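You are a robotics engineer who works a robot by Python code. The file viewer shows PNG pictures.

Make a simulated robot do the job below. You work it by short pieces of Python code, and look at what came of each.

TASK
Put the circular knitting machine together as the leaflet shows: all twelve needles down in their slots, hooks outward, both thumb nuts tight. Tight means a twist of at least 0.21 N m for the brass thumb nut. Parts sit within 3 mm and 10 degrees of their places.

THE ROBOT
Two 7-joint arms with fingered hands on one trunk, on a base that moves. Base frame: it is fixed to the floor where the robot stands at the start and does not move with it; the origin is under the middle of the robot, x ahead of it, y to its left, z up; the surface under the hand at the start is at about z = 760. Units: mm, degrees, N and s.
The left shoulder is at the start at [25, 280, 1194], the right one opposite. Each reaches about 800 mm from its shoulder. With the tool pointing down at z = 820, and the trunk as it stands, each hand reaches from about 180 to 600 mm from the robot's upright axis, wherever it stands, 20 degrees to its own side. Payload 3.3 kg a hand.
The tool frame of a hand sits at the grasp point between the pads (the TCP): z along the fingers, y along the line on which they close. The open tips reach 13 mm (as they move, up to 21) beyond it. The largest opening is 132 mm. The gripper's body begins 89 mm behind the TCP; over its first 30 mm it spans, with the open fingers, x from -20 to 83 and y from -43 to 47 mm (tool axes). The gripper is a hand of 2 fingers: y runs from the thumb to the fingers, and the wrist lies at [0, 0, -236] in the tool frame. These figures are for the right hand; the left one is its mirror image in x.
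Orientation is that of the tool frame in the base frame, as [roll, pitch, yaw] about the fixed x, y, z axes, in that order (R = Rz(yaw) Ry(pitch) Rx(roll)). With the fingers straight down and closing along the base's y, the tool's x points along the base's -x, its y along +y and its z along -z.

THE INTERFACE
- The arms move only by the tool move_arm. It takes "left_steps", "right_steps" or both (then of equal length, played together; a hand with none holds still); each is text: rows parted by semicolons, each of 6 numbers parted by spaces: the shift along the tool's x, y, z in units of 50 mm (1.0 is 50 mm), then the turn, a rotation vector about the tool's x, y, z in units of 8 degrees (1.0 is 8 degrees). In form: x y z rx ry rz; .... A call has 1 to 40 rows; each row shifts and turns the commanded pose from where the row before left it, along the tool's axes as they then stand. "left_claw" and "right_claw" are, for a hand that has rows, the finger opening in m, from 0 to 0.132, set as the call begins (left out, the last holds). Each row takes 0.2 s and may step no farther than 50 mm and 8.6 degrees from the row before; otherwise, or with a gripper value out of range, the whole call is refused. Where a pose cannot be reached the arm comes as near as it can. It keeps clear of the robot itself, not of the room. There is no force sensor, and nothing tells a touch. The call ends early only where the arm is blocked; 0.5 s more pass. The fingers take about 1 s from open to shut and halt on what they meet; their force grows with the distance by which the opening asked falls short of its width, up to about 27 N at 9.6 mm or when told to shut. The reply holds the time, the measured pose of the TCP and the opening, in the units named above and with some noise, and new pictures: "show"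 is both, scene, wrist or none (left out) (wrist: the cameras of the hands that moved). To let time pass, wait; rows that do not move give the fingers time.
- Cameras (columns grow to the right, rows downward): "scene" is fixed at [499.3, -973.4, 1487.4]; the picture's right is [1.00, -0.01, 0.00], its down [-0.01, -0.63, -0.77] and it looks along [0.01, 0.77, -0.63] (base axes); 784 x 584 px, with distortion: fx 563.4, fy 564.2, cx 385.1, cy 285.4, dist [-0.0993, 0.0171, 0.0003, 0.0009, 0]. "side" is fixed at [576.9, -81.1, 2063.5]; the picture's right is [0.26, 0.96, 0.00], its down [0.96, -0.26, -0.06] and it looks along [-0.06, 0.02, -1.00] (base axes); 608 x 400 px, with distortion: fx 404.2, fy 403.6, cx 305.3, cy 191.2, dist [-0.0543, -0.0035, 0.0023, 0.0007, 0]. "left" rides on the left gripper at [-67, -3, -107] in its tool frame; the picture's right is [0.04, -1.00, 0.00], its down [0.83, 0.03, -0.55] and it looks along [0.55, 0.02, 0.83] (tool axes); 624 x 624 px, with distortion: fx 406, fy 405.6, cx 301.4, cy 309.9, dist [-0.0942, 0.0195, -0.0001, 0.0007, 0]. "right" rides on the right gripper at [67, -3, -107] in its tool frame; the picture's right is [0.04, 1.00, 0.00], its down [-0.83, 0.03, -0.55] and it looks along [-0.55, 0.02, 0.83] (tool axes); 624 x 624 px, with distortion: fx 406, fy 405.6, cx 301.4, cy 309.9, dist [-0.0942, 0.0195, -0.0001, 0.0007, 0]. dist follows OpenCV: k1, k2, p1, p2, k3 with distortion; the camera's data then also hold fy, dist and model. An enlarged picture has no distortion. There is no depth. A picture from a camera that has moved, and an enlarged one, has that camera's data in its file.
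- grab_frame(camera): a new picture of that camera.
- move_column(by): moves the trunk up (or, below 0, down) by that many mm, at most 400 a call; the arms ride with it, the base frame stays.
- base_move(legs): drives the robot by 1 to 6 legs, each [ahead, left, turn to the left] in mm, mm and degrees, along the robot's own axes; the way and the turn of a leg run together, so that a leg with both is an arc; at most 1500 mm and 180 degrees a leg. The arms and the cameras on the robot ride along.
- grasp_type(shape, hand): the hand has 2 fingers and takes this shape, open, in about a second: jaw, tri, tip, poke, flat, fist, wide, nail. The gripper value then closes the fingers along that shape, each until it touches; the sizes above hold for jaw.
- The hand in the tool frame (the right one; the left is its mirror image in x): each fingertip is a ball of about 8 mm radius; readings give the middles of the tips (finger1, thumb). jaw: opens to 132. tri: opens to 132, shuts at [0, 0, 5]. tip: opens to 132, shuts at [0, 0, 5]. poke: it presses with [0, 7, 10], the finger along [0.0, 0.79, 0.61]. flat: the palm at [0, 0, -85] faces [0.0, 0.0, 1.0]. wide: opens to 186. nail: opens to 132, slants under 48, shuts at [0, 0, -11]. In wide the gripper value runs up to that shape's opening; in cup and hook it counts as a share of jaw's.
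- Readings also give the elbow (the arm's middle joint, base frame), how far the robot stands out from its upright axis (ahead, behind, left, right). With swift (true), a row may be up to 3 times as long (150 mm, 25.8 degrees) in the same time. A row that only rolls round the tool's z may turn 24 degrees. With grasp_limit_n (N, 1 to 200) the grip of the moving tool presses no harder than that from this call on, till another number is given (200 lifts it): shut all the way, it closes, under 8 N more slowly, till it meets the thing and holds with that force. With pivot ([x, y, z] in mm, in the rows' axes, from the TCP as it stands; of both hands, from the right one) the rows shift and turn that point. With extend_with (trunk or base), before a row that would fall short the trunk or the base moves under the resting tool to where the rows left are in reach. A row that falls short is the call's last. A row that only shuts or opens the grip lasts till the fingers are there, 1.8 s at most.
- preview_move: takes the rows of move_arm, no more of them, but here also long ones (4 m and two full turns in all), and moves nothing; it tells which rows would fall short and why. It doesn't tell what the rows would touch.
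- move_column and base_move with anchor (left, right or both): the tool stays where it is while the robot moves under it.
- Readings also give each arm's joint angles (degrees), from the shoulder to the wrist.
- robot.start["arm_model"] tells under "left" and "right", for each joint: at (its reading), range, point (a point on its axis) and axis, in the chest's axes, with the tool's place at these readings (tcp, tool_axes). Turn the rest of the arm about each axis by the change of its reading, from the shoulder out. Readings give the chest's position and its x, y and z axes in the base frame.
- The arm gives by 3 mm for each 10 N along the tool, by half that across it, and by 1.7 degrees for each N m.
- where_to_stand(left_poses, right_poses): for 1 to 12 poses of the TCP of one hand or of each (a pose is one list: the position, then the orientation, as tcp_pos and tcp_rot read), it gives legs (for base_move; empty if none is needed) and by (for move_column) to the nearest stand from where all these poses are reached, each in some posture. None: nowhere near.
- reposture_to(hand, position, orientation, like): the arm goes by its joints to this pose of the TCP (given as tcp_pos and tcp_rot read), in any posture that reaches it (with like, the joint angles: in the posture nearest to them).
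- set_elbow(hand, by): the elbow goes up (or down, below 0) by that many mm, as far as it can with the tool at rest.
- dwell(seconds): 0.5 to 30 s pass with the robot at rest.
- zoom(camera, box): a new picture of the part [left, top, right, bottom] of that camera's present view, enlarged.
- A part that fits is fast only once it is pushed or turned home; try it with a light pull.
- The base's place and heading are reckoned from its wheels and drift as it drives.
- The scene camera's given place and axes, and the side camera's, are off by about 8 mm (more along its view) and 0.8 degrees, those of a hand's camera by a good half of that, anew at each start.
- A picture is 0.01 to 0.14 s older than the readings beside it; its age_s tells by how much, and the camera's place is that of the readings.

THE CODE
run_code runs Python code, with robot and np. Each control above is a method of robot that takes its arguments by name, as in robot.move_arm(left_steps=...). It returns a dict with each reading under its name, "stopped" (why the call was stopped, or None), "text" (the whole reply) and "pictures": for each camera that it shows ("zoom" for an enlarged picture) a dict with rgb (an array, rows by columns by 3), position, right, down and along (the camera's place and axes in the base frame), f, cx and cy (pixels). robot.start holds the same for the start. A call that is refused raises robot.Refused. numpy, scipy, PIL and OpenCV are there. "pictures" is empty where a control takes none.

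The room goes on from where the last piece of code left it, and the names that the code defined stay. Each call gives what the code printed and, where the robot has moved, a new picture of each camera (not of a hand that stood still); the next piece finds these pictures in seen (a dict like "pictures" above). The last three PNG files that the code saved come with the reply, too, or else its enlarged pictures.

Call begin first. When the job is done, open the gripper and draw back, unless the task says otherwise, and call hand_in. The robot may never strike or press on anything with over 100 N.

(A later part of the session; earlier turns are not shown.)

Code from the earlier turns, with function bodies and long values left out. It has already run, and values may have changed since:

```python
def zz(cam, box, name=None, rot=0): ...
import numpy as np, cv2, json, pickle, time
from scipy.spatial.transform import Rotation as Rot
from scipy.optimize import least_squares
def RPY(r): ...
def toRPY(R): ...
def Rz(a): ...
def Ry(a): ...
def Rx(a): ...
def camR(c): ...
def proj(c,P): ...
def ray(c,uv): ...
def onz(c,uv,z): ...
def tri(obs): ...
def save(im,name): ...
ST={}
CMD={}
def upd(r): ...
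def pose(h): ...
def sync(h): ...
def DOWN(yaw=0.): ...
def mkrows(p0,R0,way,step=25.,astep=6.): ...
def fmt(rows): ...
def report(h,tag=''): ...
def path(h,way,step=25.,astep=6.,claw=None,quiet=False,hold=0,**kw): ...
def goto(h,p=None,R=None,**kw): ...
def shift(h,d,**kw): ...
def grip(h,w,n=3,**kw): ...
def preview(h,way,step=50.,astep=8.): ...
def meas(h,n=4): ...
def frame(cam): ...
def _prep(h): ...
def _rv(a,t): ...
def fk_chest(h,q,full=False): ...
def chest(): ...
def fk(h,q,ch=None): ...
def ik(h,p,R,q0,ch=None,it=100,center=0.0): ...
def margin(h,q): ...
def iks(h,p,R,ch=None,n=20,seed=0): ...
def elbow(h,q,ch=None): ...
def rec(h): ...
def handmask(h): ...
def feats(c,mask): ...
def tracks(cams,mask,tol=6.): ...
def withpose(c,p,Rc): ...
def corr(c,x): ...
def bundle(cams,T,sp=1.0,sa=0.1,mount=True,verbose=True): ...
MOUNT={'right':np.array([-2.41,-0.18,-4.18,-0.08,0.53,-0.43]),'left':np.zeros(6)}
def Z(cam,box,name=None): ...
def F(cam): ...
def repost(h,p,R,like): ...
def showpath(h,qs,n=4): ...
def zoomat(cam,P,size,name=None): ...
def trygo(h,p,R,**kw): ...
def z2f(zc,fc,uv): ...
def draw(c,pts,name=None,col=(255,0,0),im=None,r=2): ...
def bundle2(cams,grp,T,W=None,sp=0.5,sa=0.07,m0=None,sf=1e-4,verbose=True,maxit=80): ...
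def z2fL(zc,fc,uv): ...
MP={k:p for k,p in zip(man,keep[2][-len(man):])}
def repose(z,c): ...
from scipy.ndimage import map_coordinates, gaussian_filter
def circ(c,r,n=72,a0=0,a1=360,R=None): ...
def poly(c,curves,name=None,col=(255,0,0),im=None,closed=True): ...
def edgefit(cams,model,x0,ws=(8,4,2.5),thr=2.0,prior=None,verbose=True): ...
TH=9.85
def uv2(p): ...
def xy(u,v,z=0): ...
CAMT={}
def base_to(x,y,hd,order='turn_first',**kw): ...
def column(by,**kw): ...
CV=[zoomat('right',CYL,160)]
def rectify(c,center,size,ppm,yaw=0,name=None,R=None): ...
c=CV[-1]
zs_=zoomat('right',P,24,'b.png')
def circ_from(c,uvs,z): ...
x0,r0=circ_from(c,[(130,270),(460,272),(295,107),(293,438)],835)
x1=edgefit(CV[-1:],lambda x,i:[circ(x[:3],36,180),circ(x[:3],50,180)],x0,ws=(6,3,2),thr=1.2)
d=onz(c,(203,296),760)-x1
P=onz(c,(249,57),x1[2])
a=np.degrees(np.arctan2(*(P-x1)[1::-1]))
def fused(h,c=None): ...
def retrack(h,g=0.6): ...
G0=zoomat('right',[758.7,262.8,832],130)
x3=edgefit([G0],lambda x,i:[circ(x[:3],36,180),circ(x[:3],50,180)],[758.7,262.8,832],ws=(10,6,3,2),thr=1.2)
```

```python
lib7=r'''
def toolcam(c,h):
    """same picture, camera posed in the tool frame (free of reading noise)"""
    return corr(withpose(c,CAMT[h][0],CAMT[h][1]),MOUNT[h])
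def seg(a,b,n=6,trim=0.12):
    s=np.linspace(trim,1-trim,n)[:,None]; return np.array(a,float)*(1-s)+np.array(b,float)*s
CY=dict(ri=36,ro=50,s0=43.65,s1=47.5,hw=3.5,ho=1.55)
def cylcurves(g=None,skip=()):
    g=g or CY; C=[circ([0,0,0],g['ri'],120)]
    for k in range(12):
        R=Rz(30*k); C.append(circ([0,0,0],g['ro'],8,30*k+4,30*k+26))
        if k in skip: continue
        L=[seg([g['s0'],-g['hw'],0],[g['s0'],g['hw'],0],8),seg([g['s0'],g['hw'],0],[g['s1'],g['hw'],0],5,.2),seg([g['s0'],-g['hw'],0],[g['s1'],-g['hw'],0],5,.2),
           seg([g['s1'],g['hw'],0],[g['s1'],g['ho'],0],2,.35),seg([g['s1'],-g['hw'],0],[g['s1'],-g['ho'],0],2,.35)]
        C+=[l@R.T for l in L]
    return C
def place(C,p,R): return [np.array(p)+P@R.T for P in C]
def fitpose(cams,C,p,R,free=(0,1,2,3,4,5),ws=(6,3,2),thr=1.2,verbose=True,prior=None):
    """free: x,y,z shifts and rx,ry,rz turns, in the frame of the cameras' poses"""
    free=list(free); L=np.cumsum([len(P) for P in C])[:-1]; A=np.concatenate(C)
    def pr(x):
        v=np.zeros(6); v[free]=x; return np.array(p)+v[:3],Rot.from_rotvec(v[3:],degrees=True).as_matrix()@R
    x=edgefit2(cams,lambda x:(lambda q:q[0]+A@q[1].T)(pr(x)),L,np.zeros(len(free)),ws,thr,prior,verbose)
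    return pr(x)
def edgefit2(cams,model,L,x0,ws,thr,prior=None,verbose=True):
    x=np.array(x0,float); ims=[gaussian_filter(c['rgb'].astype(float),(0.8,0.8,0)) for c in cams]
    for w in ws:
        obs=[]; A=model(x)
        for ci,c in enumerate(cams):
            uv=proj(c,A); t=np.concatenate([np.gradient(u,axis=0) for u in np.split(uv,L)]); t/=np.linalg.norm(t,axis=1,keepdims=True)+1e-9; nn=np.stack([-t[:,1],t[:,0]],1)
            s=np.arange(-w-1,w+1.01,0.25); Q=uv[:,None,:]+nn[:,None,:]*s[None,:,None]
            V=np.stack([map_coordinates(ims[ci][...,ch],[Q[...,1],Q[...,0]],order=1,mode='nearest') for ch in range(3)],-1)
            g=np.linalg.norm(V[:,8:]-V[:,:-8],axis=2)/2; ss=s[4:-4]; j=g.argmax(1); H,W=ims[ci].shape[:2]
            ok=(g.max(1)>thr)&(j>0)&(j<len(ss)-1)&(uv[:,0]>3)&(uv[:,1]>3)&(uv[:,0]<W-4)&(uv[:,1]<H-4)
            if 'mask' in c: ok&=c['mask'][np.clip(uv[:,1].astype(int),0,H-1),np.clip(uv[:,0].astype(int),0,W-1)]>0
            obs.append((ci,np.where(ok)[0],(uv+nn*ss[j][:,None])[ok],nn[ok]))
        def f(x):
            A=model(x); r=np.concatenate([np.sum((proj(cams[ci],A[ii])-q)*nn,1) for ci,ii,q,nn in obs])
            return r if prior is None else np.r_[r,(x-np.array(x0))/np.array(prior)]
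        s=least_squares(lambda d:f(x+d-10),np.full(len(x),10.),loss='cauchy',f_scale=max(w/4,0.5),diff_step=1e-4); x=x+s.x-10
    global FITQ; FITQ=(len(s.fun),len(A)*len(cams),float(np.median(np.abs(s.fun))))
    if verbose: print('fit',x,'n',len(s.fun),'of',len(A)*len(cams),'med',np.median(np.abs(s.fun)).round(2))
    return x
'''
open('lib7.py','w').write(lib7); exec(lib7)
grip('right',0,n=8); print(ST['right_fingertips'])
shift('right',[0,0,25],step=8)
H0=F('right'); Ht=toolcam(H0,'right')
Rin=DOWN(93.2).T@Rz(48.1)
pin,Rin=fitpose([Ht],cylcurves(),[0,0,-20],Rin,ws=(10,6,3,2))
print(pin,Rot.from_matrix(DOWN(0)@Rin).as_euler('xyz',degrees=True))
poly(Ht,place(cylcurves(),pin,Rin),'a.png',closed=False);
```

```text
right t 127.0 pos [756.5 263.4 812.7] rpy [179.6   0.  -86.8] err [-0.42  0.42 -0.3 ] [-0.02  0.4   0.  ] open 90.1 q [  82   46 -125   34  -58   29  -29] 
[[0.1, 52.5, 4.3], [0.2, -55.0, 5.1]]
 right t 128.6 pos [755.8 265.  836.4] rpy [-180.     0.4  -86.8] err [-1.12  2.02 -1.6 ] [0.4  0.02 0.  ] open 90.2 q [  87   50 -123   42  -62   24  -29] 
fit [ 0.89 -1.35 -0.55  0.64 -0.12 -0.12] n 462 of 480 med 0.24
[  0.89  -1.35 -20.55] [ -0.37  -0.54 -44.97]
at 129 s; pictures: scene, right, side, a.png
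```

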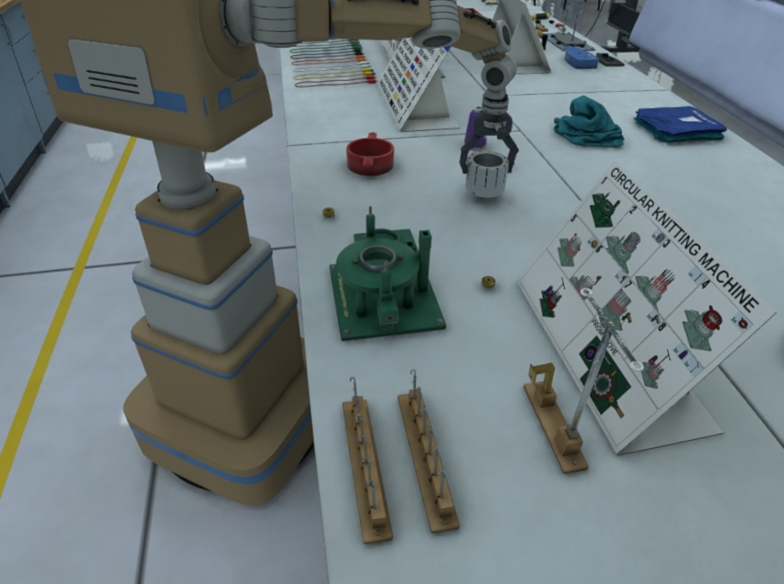

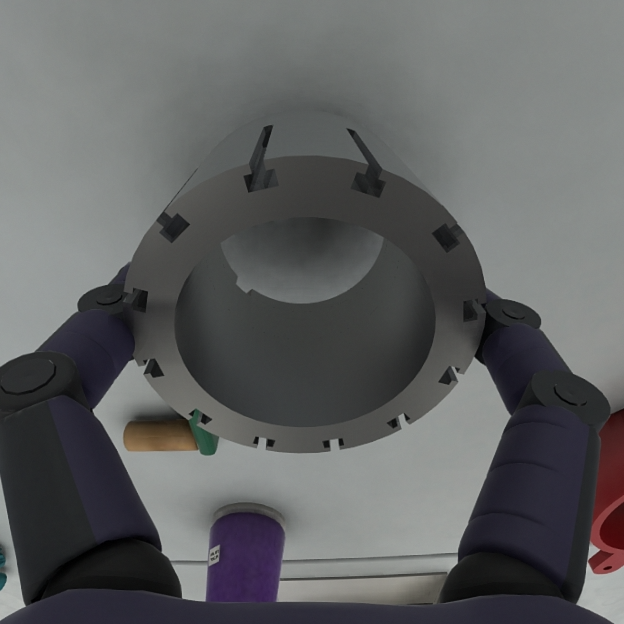

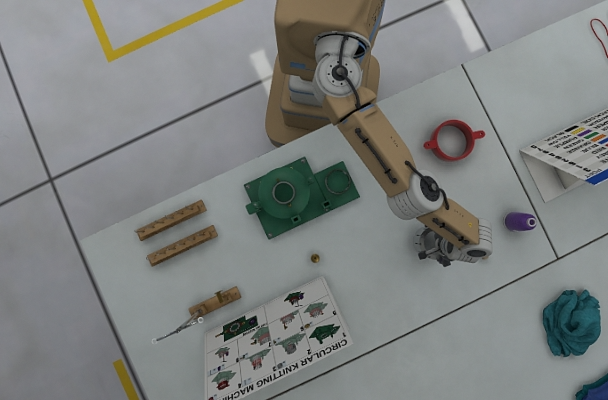

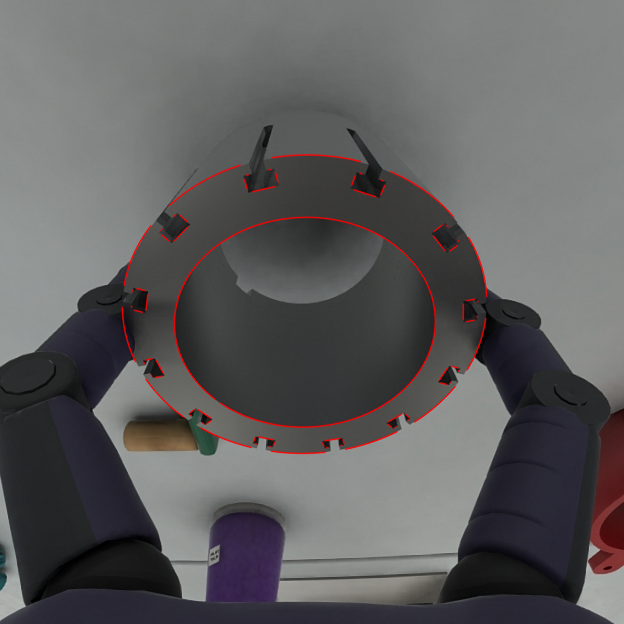

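```python
Z('scene',[450,110,530,210],'a.png')
goto('right',[700,280,990],DOWN(80),step=15)
column(110)
report('right')
trygo('right',[600,300,1060],DOWN(90),step=15)
Ht=toolcam(F('right'),'right'); pin,Rin=fitpose([Ht],cylcurves(),pin,Rin); print(pin,Rot.from_matrix(DOWN(0)@Rin).as_euler('xyz',degrees=True))
```

```text
right t 131.4 pos [698.8 281.3 989. ] rpy [-179.7    0.1  -99.9] err [-1.2  1.3 -1. ] [ 0.05 -0.31  0.1 ] open 90.2 q [ 120   57 -127   74  -83   18   -2] 
chest [58.0, 146.6, 1347.7] None
 right t 133.3 pos [ 698.7  281.1 1098.5] rpy [-179.8    0.1  -99.9] err [0. 0. 0.] [0. 0. 0.] open 90.2 q [ 118   57 -124   72  -84   17   -3] 
 right t 135.8 pos [ 602.   298.7 1063. ] rpy [179.8   0.  -90.1] err [ 2.  -1.3  3. ] [ 0.   0.2 -0.1] open 90.2 q [ 115   58 -123  100  -77   11   15] 
fit [-0.04  0.16  0.35  0.29 -0.14 -0.02] n 457 of 480 med 0.24
[  0.84  -1.18 -20.2 ] [ -0.47  -0.84 -44.96]
at 136 s; pictures: scene, right, left, side, a.png
```

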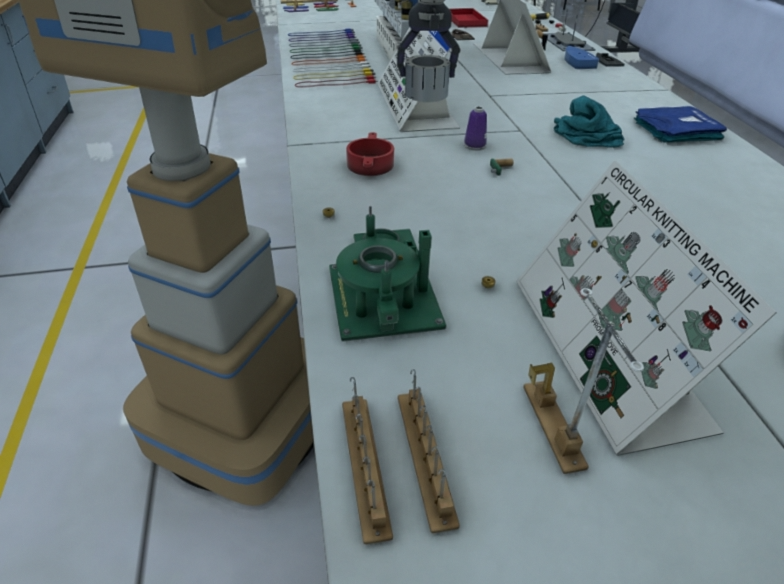

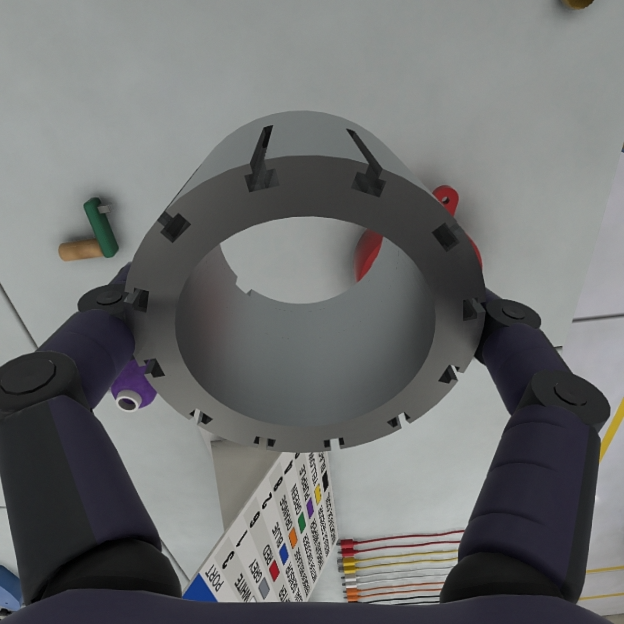

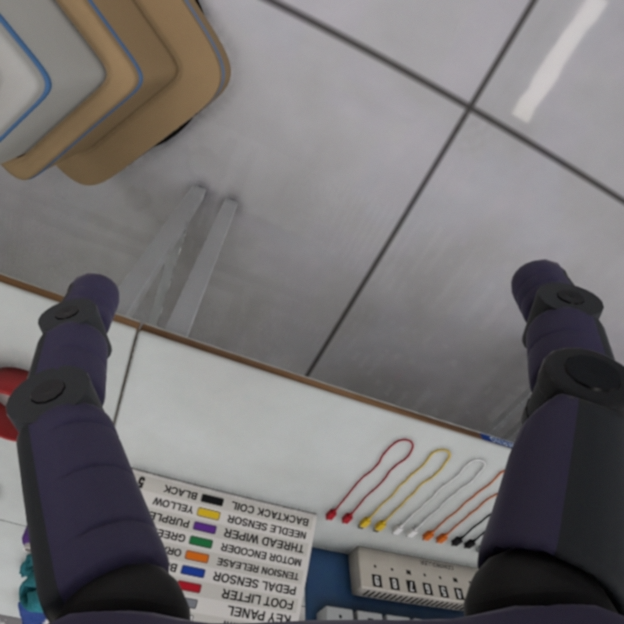

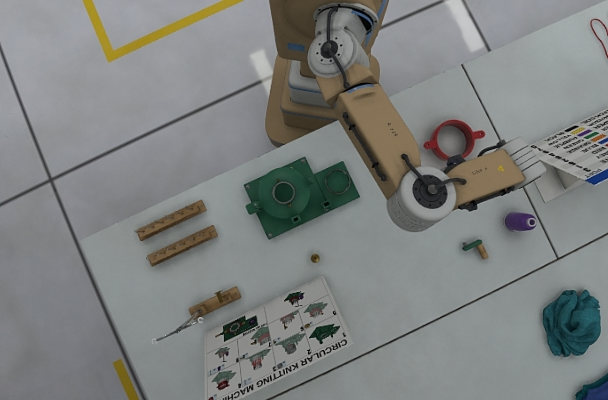

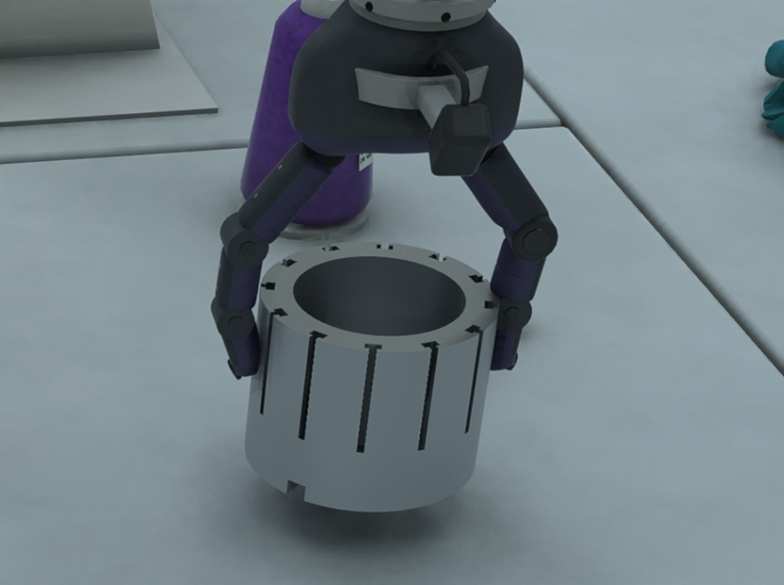

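```python
def stance_eval(u,v,hd,zc,pts):
    ch=(np.r_[xy(u+3,v)[:2],zc],Rz(TH+hd)); out=[]
    for p,yaw in pts:
        q,e,a=ik('right',p,DOWN(yaw),[100,30,-120,70,-65,20,30],ch,it=50,center=0.3); q,e,a=ik('right',p,DOWN(yaw),q,ch,it=10)
        mg=margin('right',q); out.append((min(mg[:6].min(),mg[3]-10) if e<1 else -e, q[1], q[6]))
    return np.array(out)
pts=[(xy(417,-210,1005),10),(xy(507,-210,1005),10),(xy(462,-165,1005),10),(xy(462,-255,1005),10),(xy(462,-165,960),10),(xy(379,-496,836),10),(xy(379,-676,836),10),(xy(470,-496,836),10),(xy(470,-676,836),10),(xy(379,-496,960),10)]
for u,v,hd,zc in [(110,-40,0,1300),(110,-80,0,1340),(130,-100,0,1370),(60,-100,0,1300),(100,-100,10,1370),(100,-60,-10,1340),(100,-150,15,1400)]:
    o=stance_eval(u,v,hd,zc,pts); print(u,v,hd,zc,'\n margin',o[:,0].round(),'\n q2',o[:,1].round(),'\n q7',o[:,2].round())
```

```text
110 -40 0 1300 
 margin [13. 16. 18. 16. 17. 22. 24. 19.  8.  3.] 
 q2 [21. 16. 11. 28. 10. 72. 72. 57. 45. 79.] 
 q7 [ 99.  78.  92.  83.  89.  26. -14.  20.   2.  38.]
110 -80 0 1340 
 margin [18. 17. 18. 17. 17. 25. 29. 22. 11. 10.] 
 q2 [12.  9.  3. 20.  3. 64. 70. 50. 44. 72.] 
 q7 [100.  79.  92.  85.  88.  28.  -7.  22.  -4.  45.]
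130 -100 0 1370 
 margin [18. 17. 17. 17. 16. 29. 35. 25. 18. 12.] 
 q2 [ 7.  6. -1. 16. -1. 61. 69. 49. 47. 71.] 
 q7 [104.  82.  94.  89.  89.  27.  -5.  22. -13.  48.]
60 -100 0 1300 
 margin [18. 15. 16. 16. 16. 19. 21. 18.  9.  9.] 
 q2 [ 8. -0. -3. 13. -4. 58. 66. 43. 37. 62.] 
 q7 [92. 69. 82. 78. 79. 36. -3. 25.  8. 50.]
100 -100 10 1370 
 margin [16. 16. 17. 16. 17. 32. 46. 29. 28.  9.] 
 q2 [18. 19. 11. 28. 10. 70. 79. 60. 61. 83.] 
 q7 [108.  86.  99.  93.  93.  30.   4.  25.  -9.  48.]
100 -60 -10 1340 
 margin [ 18.  15.  16.  17.  16.  22.  14.  20. -96.  13.] 
 q2 [ 5. -4. -7.  9. -7. 49. 41. 29. 26. 55.] 
 q7 [ 85.  62.  77.  70.  72.  19. -16.   5.  48.  36.]
100 -150 15 1400 
 margin [17. 16. 16. 16. 16. 32. 54. 33. 41.  6.] 
 q2 [13. 16.  7. 24.  7. 66. 79. 58. 67. 80.] 
 q7 [112.  90. 101.  99.  95.  34.  13.  30.   4.  57.]
at 136 s; pictures: none, as the robot has not moved
```

```python
trygo('right',[445,375,1060],DOWN(90),step=15)
t=xy(100,-100); base_to(t[0],t[1],TH+10)
report('right'); report('left')
Ht=toolcam(F('right'),'right'); pin,Rin=fitpose([Ht],cylcurves(),pin,Rin); print(pin,Rot.from_matrix(DOWN(0)@Rin).as_euler('xyz',degrees=True))
```

```text
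right t 139.2 pos [ 446.4  374.8 1062.5] rpy [179.9   0.  -90.1] err [ 1.4 -0.2  2.5] [ 0.   0.1 -0.1] open 90.1 q [ 111   34 -116  110  -71   11   49] 
base [115.8, -76.6, 19.7] None [418.0, 301.0, 532.0, 494.0]
 right t 143.5 pos [ 556.1 -197.7 1063.4] rpy [ 179.8    0.2 -135.7] err [0. 0. 0.] [0. 0. 0.] open 89.7 q [ 111   34 -116  110  -71   11   48] 
 left t 143.5 pos [ 296.9  389.6 1130.3] rpy [-179.7    0.1  -10.1] err [0. 0. 0.] [0. 0. 0.] open 131.8 q [-29 140  18 121 -49  25  32] 
fit [-0.16  0.07  0.27  0.23 -0.07  0.02] n 455 of 480 med 0.24
[  0.68  -1.11 -19.93] [ -0.58  -1.05 -44.98]
at 144 s; pictures: scene, right, left, side
```

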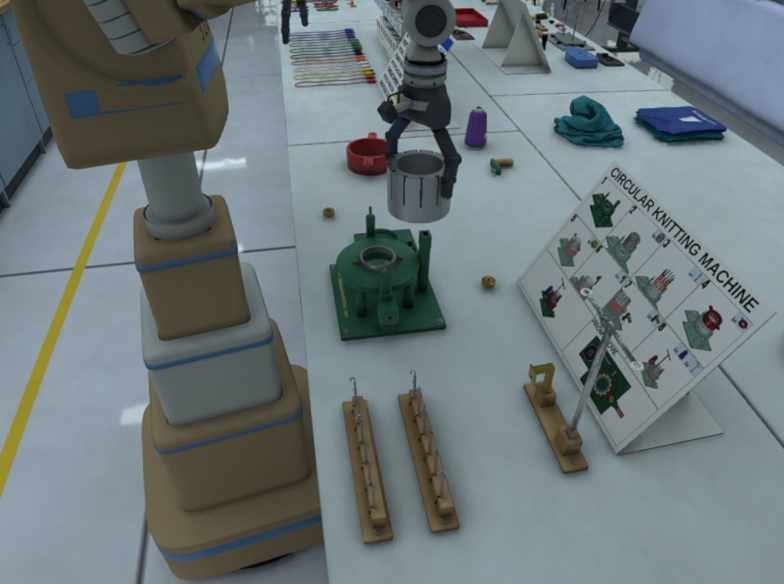

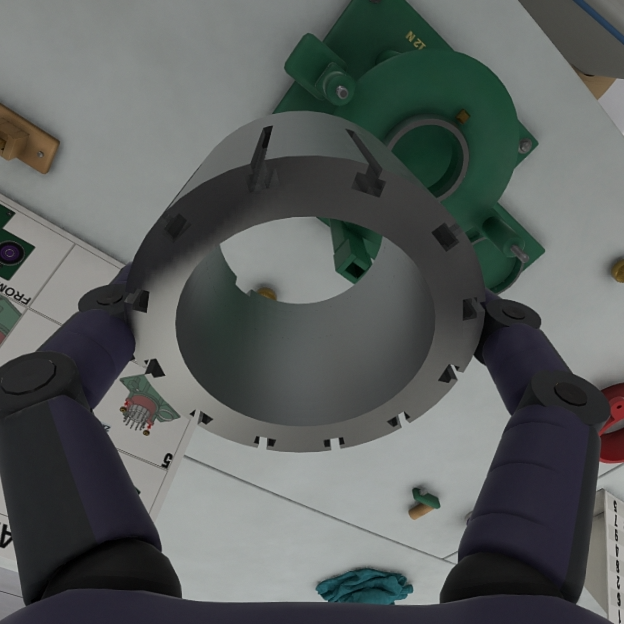

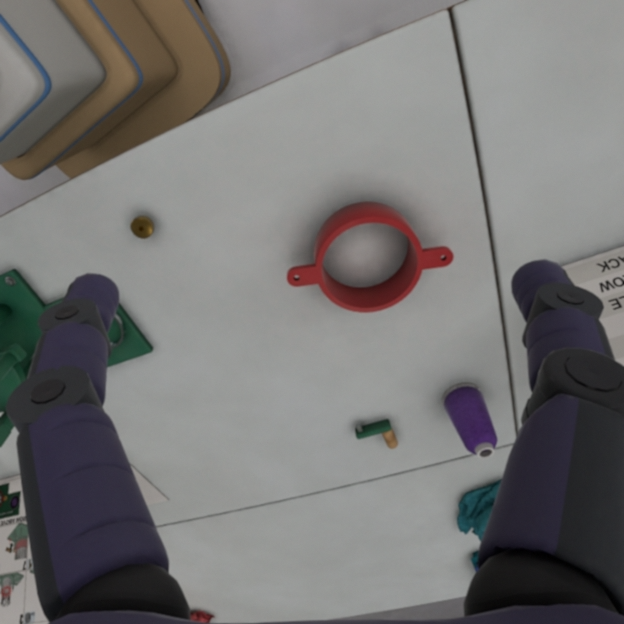

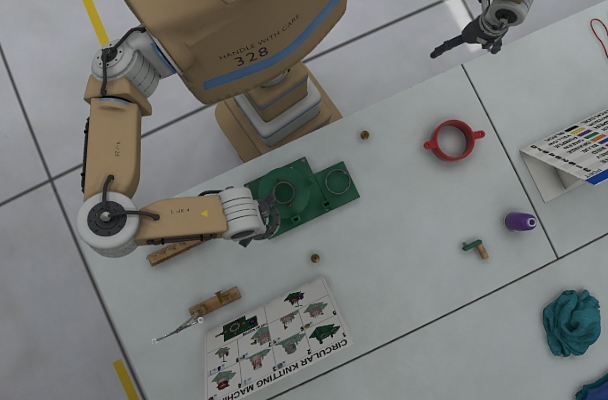

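```python
MC0=np.array([491.05,-127.85,0]); 
ML={k:Rz(-TH)@(p-MC0) for k,p in MP.items()}
for k,p in ML.items(): print(k,p)
def locate_pts(obs,x0):
    f=lambda x:np.concatenate([proj(c,np.r_[x[:2],0]+Rz(x[2])@np.array(P))[0]-np.array(uv) for c,P,uv in obs])
    s=least_squares(f,x0); print('locate',s.x,np.abs(s.fun).max().round(2)); return s.x
c=F('right')
MX=locate_pts([(c,ML['stud1'],(343,94)),(c,ML['stud2'],(523,258)),(c,ML['key1'],(464,117)),(c,ML['post'],(353,269)),(c,ML['b3'],(525,147))],[491,-128,10])
def M2W(p): return np.r_[MX[:2],0]+Rz(MX[2])@np.array(p,float)
def W2M(p): return Rz(-MX[2])@(np.array(p,float)-np.r_[MX[:2],0])
def lookat(h,campos,target,roll=0):
    """tool pose that puts the hand camera at campos, looking at target; the fingers lie below the picture's middle (roll 0: picture's down points up)"""
    a=np.array(target,float)-np.array(campos,float); a/=np.linalg.norm(a)
    d=np.array([0,0,1.])-a*a[2]; d/=np.linalg.norm(d); r=np.cross(d,a)
    Rc=np.stack([r,d,a],1)@Rz(roll); R=Rc@CAMT[h][1].T
    return np.array(campos,float)-R@CAMT[h][0],R
p,R=lookat('left',M2W([-60,290,1010]),M2W([0,0,900])); print(p,R[:,2])
for q in iks('left',p,R,n=30): print(np.round(q),margin('left',q).min(),elbow('left',q))
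print(preview('left',[([420,260,1080],DOWN(130)),(p,R)]))
```

```text
key1 [-42.47   0.07 853.41]
key2 [ 42.56   0.06 852.83]
stud1 [  0.09 -88.13 911.34]
stud2 [  0.1   88.2  911.83]
post [ 88.04  -0.07 899.95]
mast [ 85.53 105.01 804.28]
b1 [-73.53 -98.4  769.48]
b3 [-73.27  98.66 768.91]
locate [ 492.36 -129.37    9.26] 2.29
[428.42  37.85 962.36] [ 0.21 -0.55 -0.81]
[ 63.  24. -85. 100. -52. -12. -24.] 31.768191563986143 [ 241.16  363.52 1224.06]
[  12.  -20.  -24.   97.   65. -111.  149.] 3.4979991110019704 [ 153.66  119.62 1090.84]
left hand would fall short: row 4, 5, 7, 8, 9, 10, 11 (row 4: joint 1, 2 at its end (1 is at the shoulder); short by 9.0 mm and 2.0 degrees; another posture of the arm reaches the last pose; with extend_with the robot looks for a place from which the rows are in reach)
left fingertips at the last pose, as now bent (base frame): [[361.0, 6.0, 960.0], [498.0, 64.0, 957.0]]
at 144 s; pictures: scene, side
```

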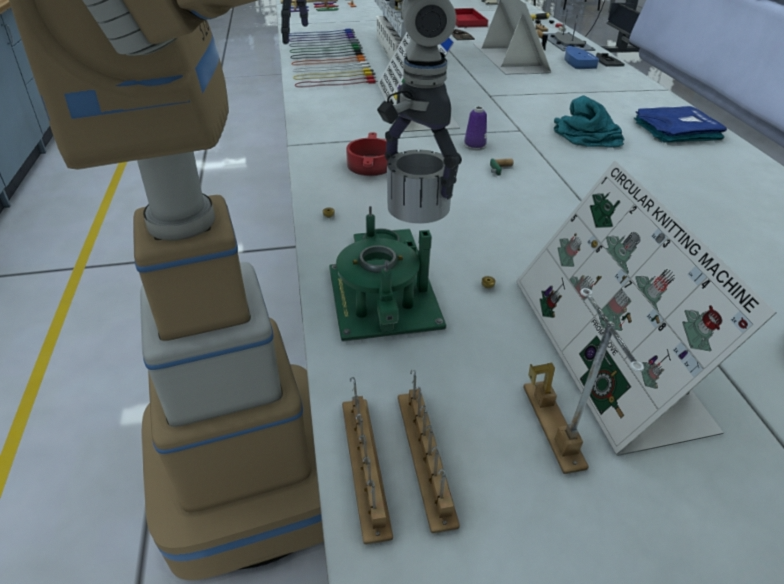

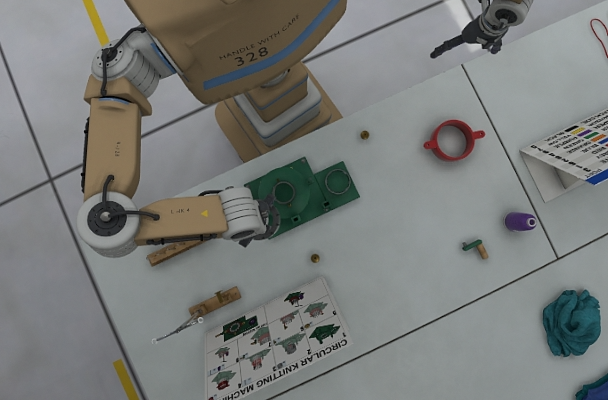

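```python
q0=np.array(ST['left_joint angles'])
qs=[q0,[-29,95,18,115,-49,25,32],[30,90,-45,115,-55,15,25],[95,85,-108,115,-60,10,20],[100,45,-112,100,-65,5,0]]
showpath('left',qs,3)
```

```text
[-29. 125.  18. 119. -49.  25.  32.] tcp [ 294.  383. 1113.] z [ 0.12 -0.19 -0.98] elb [  63.  449. 1490.] wr [ 267.  428. 1344.]
[-29. 110.  18. 117. -49.  25.  32.] tcp [ 296.  374. 1095.] z [ 0.24 -0.36 -0.9 ] elb [  20.  474. 1431.] wr [ 239.  459. 1308.]
[-29.  95.  18. 115. -49.  25.  32.] tcp [ 299.  363. 1077.] z [ 0.38 -0.49 -0.79] elb [ -21.  479. 1366.] wr [ 209.  477. 1263.]
[ -9.  93.  -3. 115. -51.  22.  30.] tcp [ 284.  377. 1059.] z [ 0.37 -0.44 -0.82] elb [ -30.  477. 1360.] wr [ 196.  481. 1252.]
[ 10.  92. -24. 115. -53.  18.  27.] tcp [ 271.  384. 1040.] z [ 0.35 -0.41 -0.84] elb [ -35.  476. 1351.] wr [ 188.  480. 1239.]
[ 30.  90. -45. 115. -55.  15.  25.] tcp [ 261.  384. 1022.] z [ 0.32 -0.38 -0.87] elb [ -33.  477. 1342.] wr [ 185.  475. 1227.]
[ 52.  88. -66. 115. -57.  13.  23.] tcp [ 264.  382. 1018.] z [ 0.31 -0.37 -0.88] elb [ -27.  478. 1337.] wr [ 192.  470. 1225.]
[ 73.  87. -87. 115. -58.  12.  22.] tcp [ 267.  383. 1016.] z [ 0.28 -0.35 -0.89] elb [ -17.  480. 1338.] wr [ 200.  466. 1227.]
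[  95.   85. -108.  115.  -60.   10.   20.] tcp [ 267.  392. 1017.] z [ 0.25 -0.3  -0.92] elb [  -8.  482. 1345.] wr [ 207.  464. 1234.]
[  97.   72. -109.  110.  -62.    8.   13.] tcp [ 313.  381. 1016.] z [ 0.19 -0.26 -0.95] elb [  59.  485. 1354.] wr [ 268.  442. 1240.]
[  98.   58. -111.  105.  -63.    7.    7.] tcp [ 358.  363. 1018.] z [ 0.14 -0.19 -0.97] elb [ 125.  473. 1365.] wr [ 324.  407. 1247.]
[ 100.   45. -112.  100.  -65.    5.    0.] tcp [ 402.  338. 1023.] z [ 0.12 -0.1  -0.99] elb [ 186.  445. 1378.] wr [ 373.  361. 1256.]
at 144 s; pictures: none, as the robot has not moved
```

```python
for q in qs[1:]:
    pp,RR=fk('left',q)
    if not repost('left',pp,RR,q): break
pL,RL=lookat('left',M2W([-90,310,1000]),M2W([0,0,880]))
trygo('left',pL,RL)
yawc=MX[2]+44.98
trygo('right',M2W([0,0,990]),DOWN(yawc),step=15)
Lz=zoomat('left',M2W([0,0,890]),240,'a.png')
```

```text
left t 146.1 pos [ 299.9  363.1 1076.7] rpy [143.4 -12.1  22.4] err [ 0.85  0.59 -0.09] [-0.14 -0.13 -0.  ] open 131.8 q [-21  94  12 116 -50  25  32] 
 left t 148.1 pos [ 261.5  386.6 1019.9] rpy [151.4 -10.3  21.7] err [ 1.14  0.64 -0.9 ] [-0.22 -0.03  0.2 ] open 131.8 q [-25  88   9 114 -55  14  23] 
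 left t 151.9 pos [ 266.   392.3 1023.8] rpy [159.1 -11.1  11.8] err [-2.45 -0.16 -1.76] [-0.46  0.44  0.07] open 131.8 q [-67  94  54 116 -60  11  21] 
 left t 157.4 pos [ 401.5  338.  1026.2] rpy [179.1  -9.2 -35.3] err [ 0.38 -0.59 -0.18] [-0.19  0.05 -0.1 ] open 131.8 q [ 100   46 -112  101  -65    4    0] 
 left t 160.9 pos [403.6  58.3 950.9] rpy [178.2 -36.  -61.3] err [-0.44  1.9  -1.43] [0.02 0.03 0.25] open 131.8 q [  74   29 -108  110  -33  -15  -15] 
 right t 163.1 pos [ 490.7 -127.7  988.1] rpy [ 179.9   -0.3 -126. ] err [-1.66  1.67 -1.9 ] [-0.18  0.26 -0.24] open 89.0 q [  99   19 -116  110  -65    0   55]
at 163 s; pictures: scene, right, left, side, a.png
```

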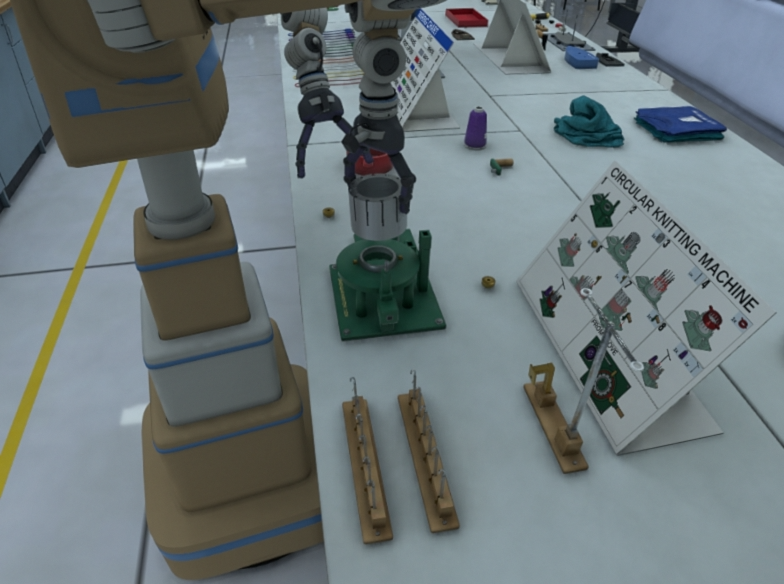

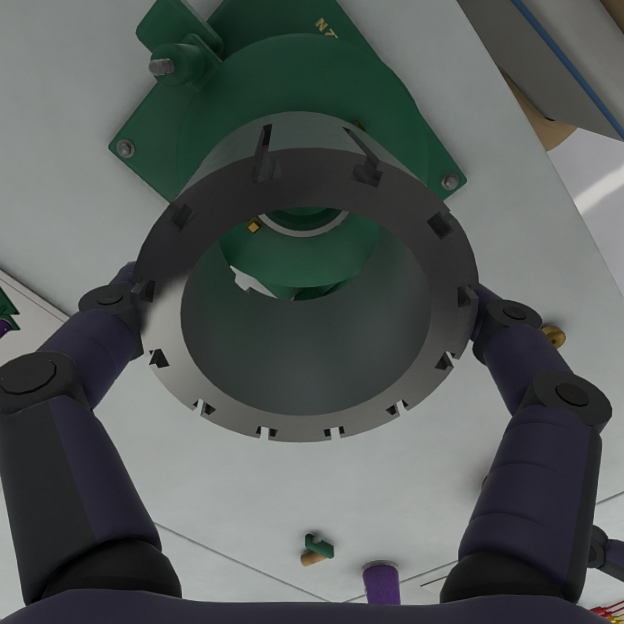

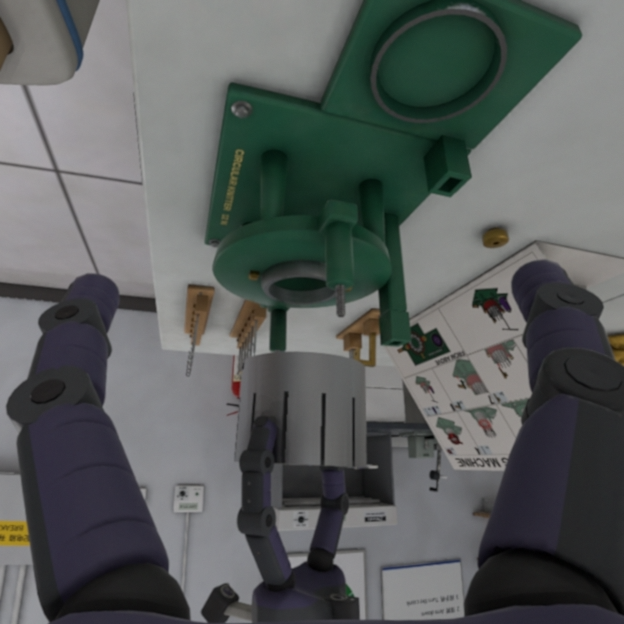

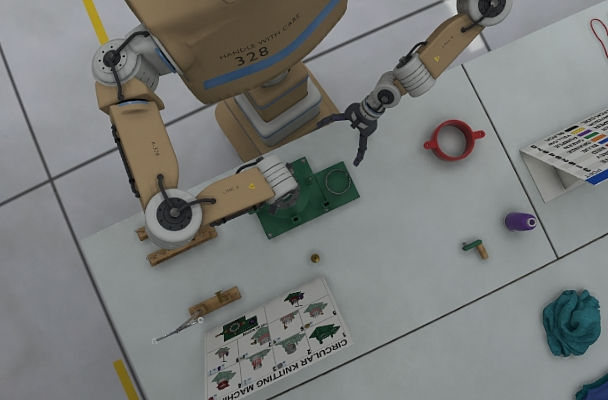

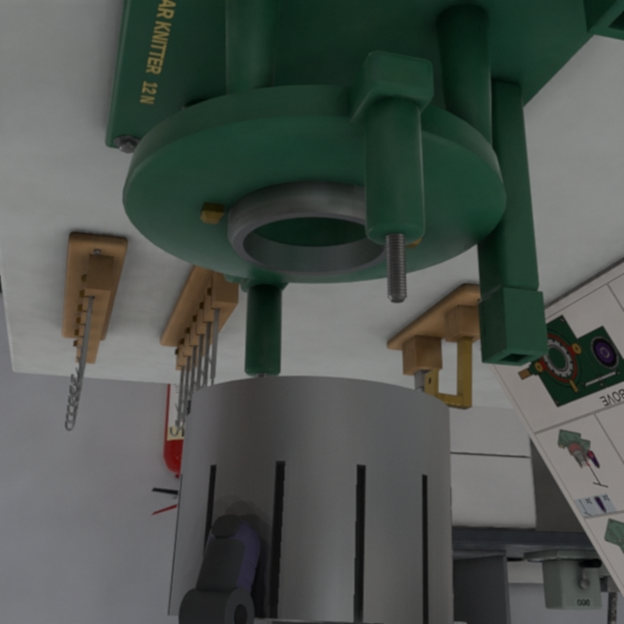

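```python
Ht=toolcam(F('right'),'right'); pin,Rin=fitpose([Ht],cylcurves(),pin+[0,0,2],Rin,ws=(12,8,5,3,2)); print(pin,Rot.from_matrix(DOWN(0)@Rin).as_euler('xyz',degrees=True))
def tool_for(pobj,Robj,pin,Rin):
    R=Robj@Rin.T; return np.array(pobj,float)-R@pin,R
print(retrack('right',0.6))
p,R=tool_for(M2W([0,0,868+74]),Rz(MX[2]),pin,Rin); print(p,toRPY(R))
goto('right',p,R,step=15)
H1=Z('right',[180,150,430,400],'a.png'); Lz=zoomat('left',M2W([0,0,870]),160,'b.png')
```

```text
fit [ 0.52  0.33  2.84  1.04 -1.08 -0.01] n 447 of 480 med 0.24
[  1.2   -0.78 -15.09] [ -0.55  -2.55 -44.97]
[-1.08  1.17 -1.81]
[ 491.74 -127.91  926.93] [ 177.8    -1.42 -125.73]
 right t 164.7 pos [ 490.4 -128.2  927.3] rpy [ 177.9   -1.4 -125.6] err [-1.34 -0.29  0.37] [-0.04 -0.09  0.13] open 89.0 q [  90   18 -120  101  -60   -4   47]
at 165 s; pictures: scene, right, side, a.png, b.png
```

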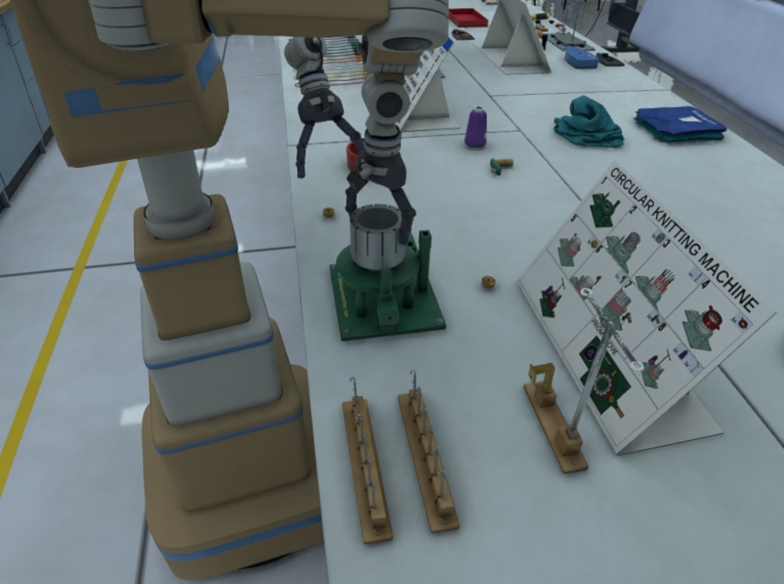

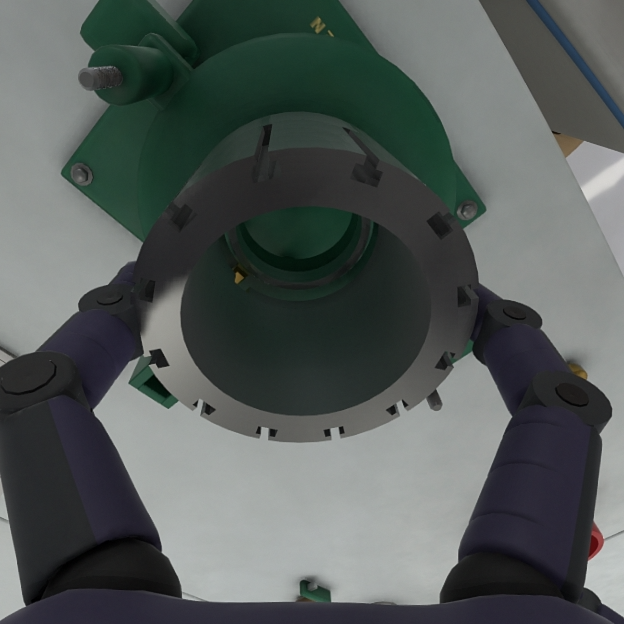

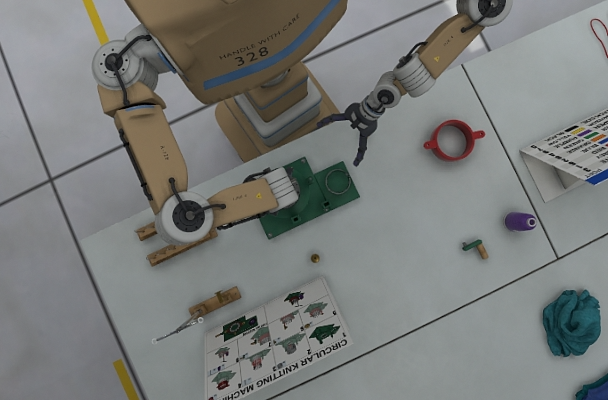

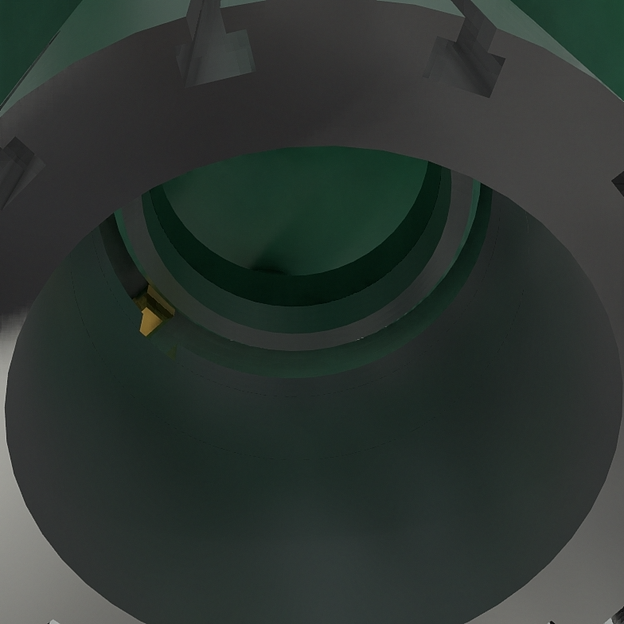

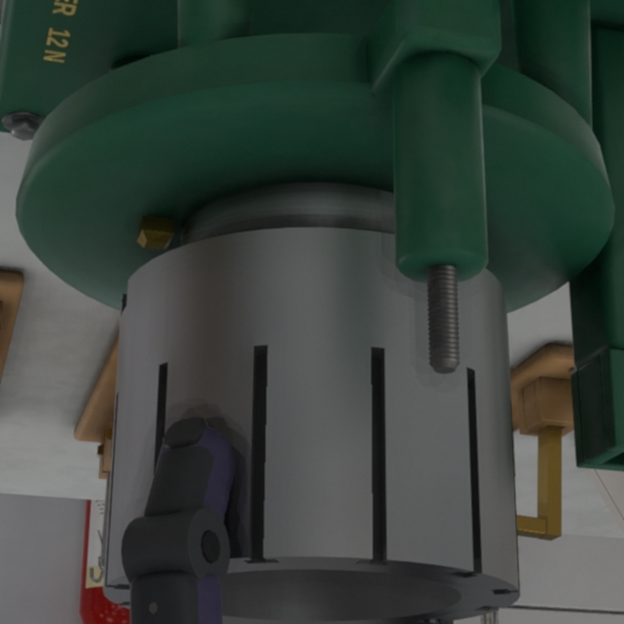

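```python
c=F('right'); p,R=fused('right')
pc,Rc=fitpose([c],cylcurves(),p+R@pin,R@Rin); print('cyl',pc,toRPY(Rc))
x=edgefit([H1],lambda x,i:[circ([x[0],x[1],860],29,60,yawc-80,yawc+80),circ([x[0],x[1],860],32.8,60,yawc-80,yawc+80)],MX[:2],ws=(8,4,2),thr=1)
MX2=locate_pts([(c,ML['stud1'],(86,78)),(c,ML['stud2'],(436,405)),(c,ML['b3'],(467,210)),(c,ML['b3']*[-1,-1,1],(81,174))],MX)
print('bottom',pc-Rc[:,2]*74)
im=poly(H1,[circ([x[0],x[1],860],29),circ([x[0],x[1],860],32.8)]); poly(H1,place([circ([0,0,-74],36)],pc,Rc),'a.png',(0,255,255),im);
```

```text
fit [ 0.18 -0.16 -0.05  0.08 -0.07  0.02] n 454 of 480 med 0.24
cyl [ 491.55 -130.1   942.2 ] [ 0.04 -0.16  9.44]
fit [ 491.72 -128.83] n 112 med 0.52
locate [ 493.53 -129.73   10.98] 22.52
bottom [ 491.74 -130.01  868.2 ]
at 165 s; pictures: a.png
```

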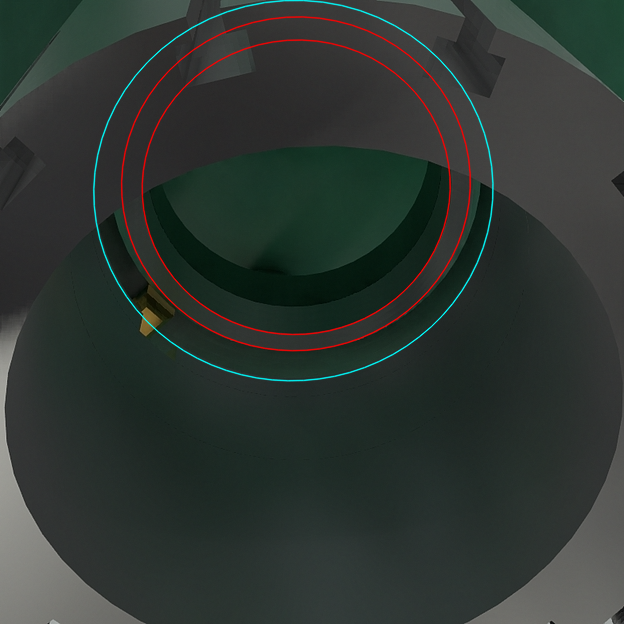

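```python
shift('right',[0.1,1.0,0])
shift('right',[0,0,-12],step=3)
def cylstate():
    global pin,Rin
    c=F('right'); pin,Rin=fitpose([toolcam(c,'right')],cylcurves(),pin,Rin,ws=(10,6,3,2),verbose=False); p,R=fused('right')
    print('in hand',pin,Rot.from_matrix(DOWN(0)@Rin).as_euler('xyz',degrees=True),'world',p+R@pin,toRPY(R@Rin))
cylstate()
shift('right',[0,0,-10],step=2.5); cylstate()
H1=Z('right',[180,150,430,400],'a.png'); Lz=zoomat('left',M2W([0,0,870]),160,'b.png'); Z('scene',[335,200,425,300],'c.png');
```

```text
right t 165.2 pos [ 491.5 -126.7  926.6] rpy [ 177.9   -1.4 -125.6] err [-0.34  0.21 -0.33] [-0.04 -0.09  0.13] open 89.0 q [  90   18 -120  100  -60   -4   47] 
 right t 166.2 pos [ 491.  -126.7  915.8] rpy [ 177.9   -1.4 -125.6] err [-0.84  0.21  0.87] [-0.04 -0.09  0.13] open 89.0 q [  88   17 -120   99  -59   -4   46] 
in hand [  1.12  -0.83 -15.11] [ -0.85  -2.33 -44.99] world [ 491.64 -129.23  930.42] [-0.35  0.16  9.32]
 right t 167.2 pos [ 490.4 -127.6  907.6] rpy [ 178.    -1.4 -125.7] err [-1.44 -0.69  2.67] [-0.1  -0.17  0.03] open 88.1 q [  87   17 -121   97  -58   -5   45] 
in hand [  1.27  -0.99 -15.4 ] [ -0.67  -2.26 -44.96] world [ 491.64 -129.08  922.54] [-0.18  0.16  9.42]
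at 167 s; pictures: scene, right, side, a.png, b.png, c.png
```

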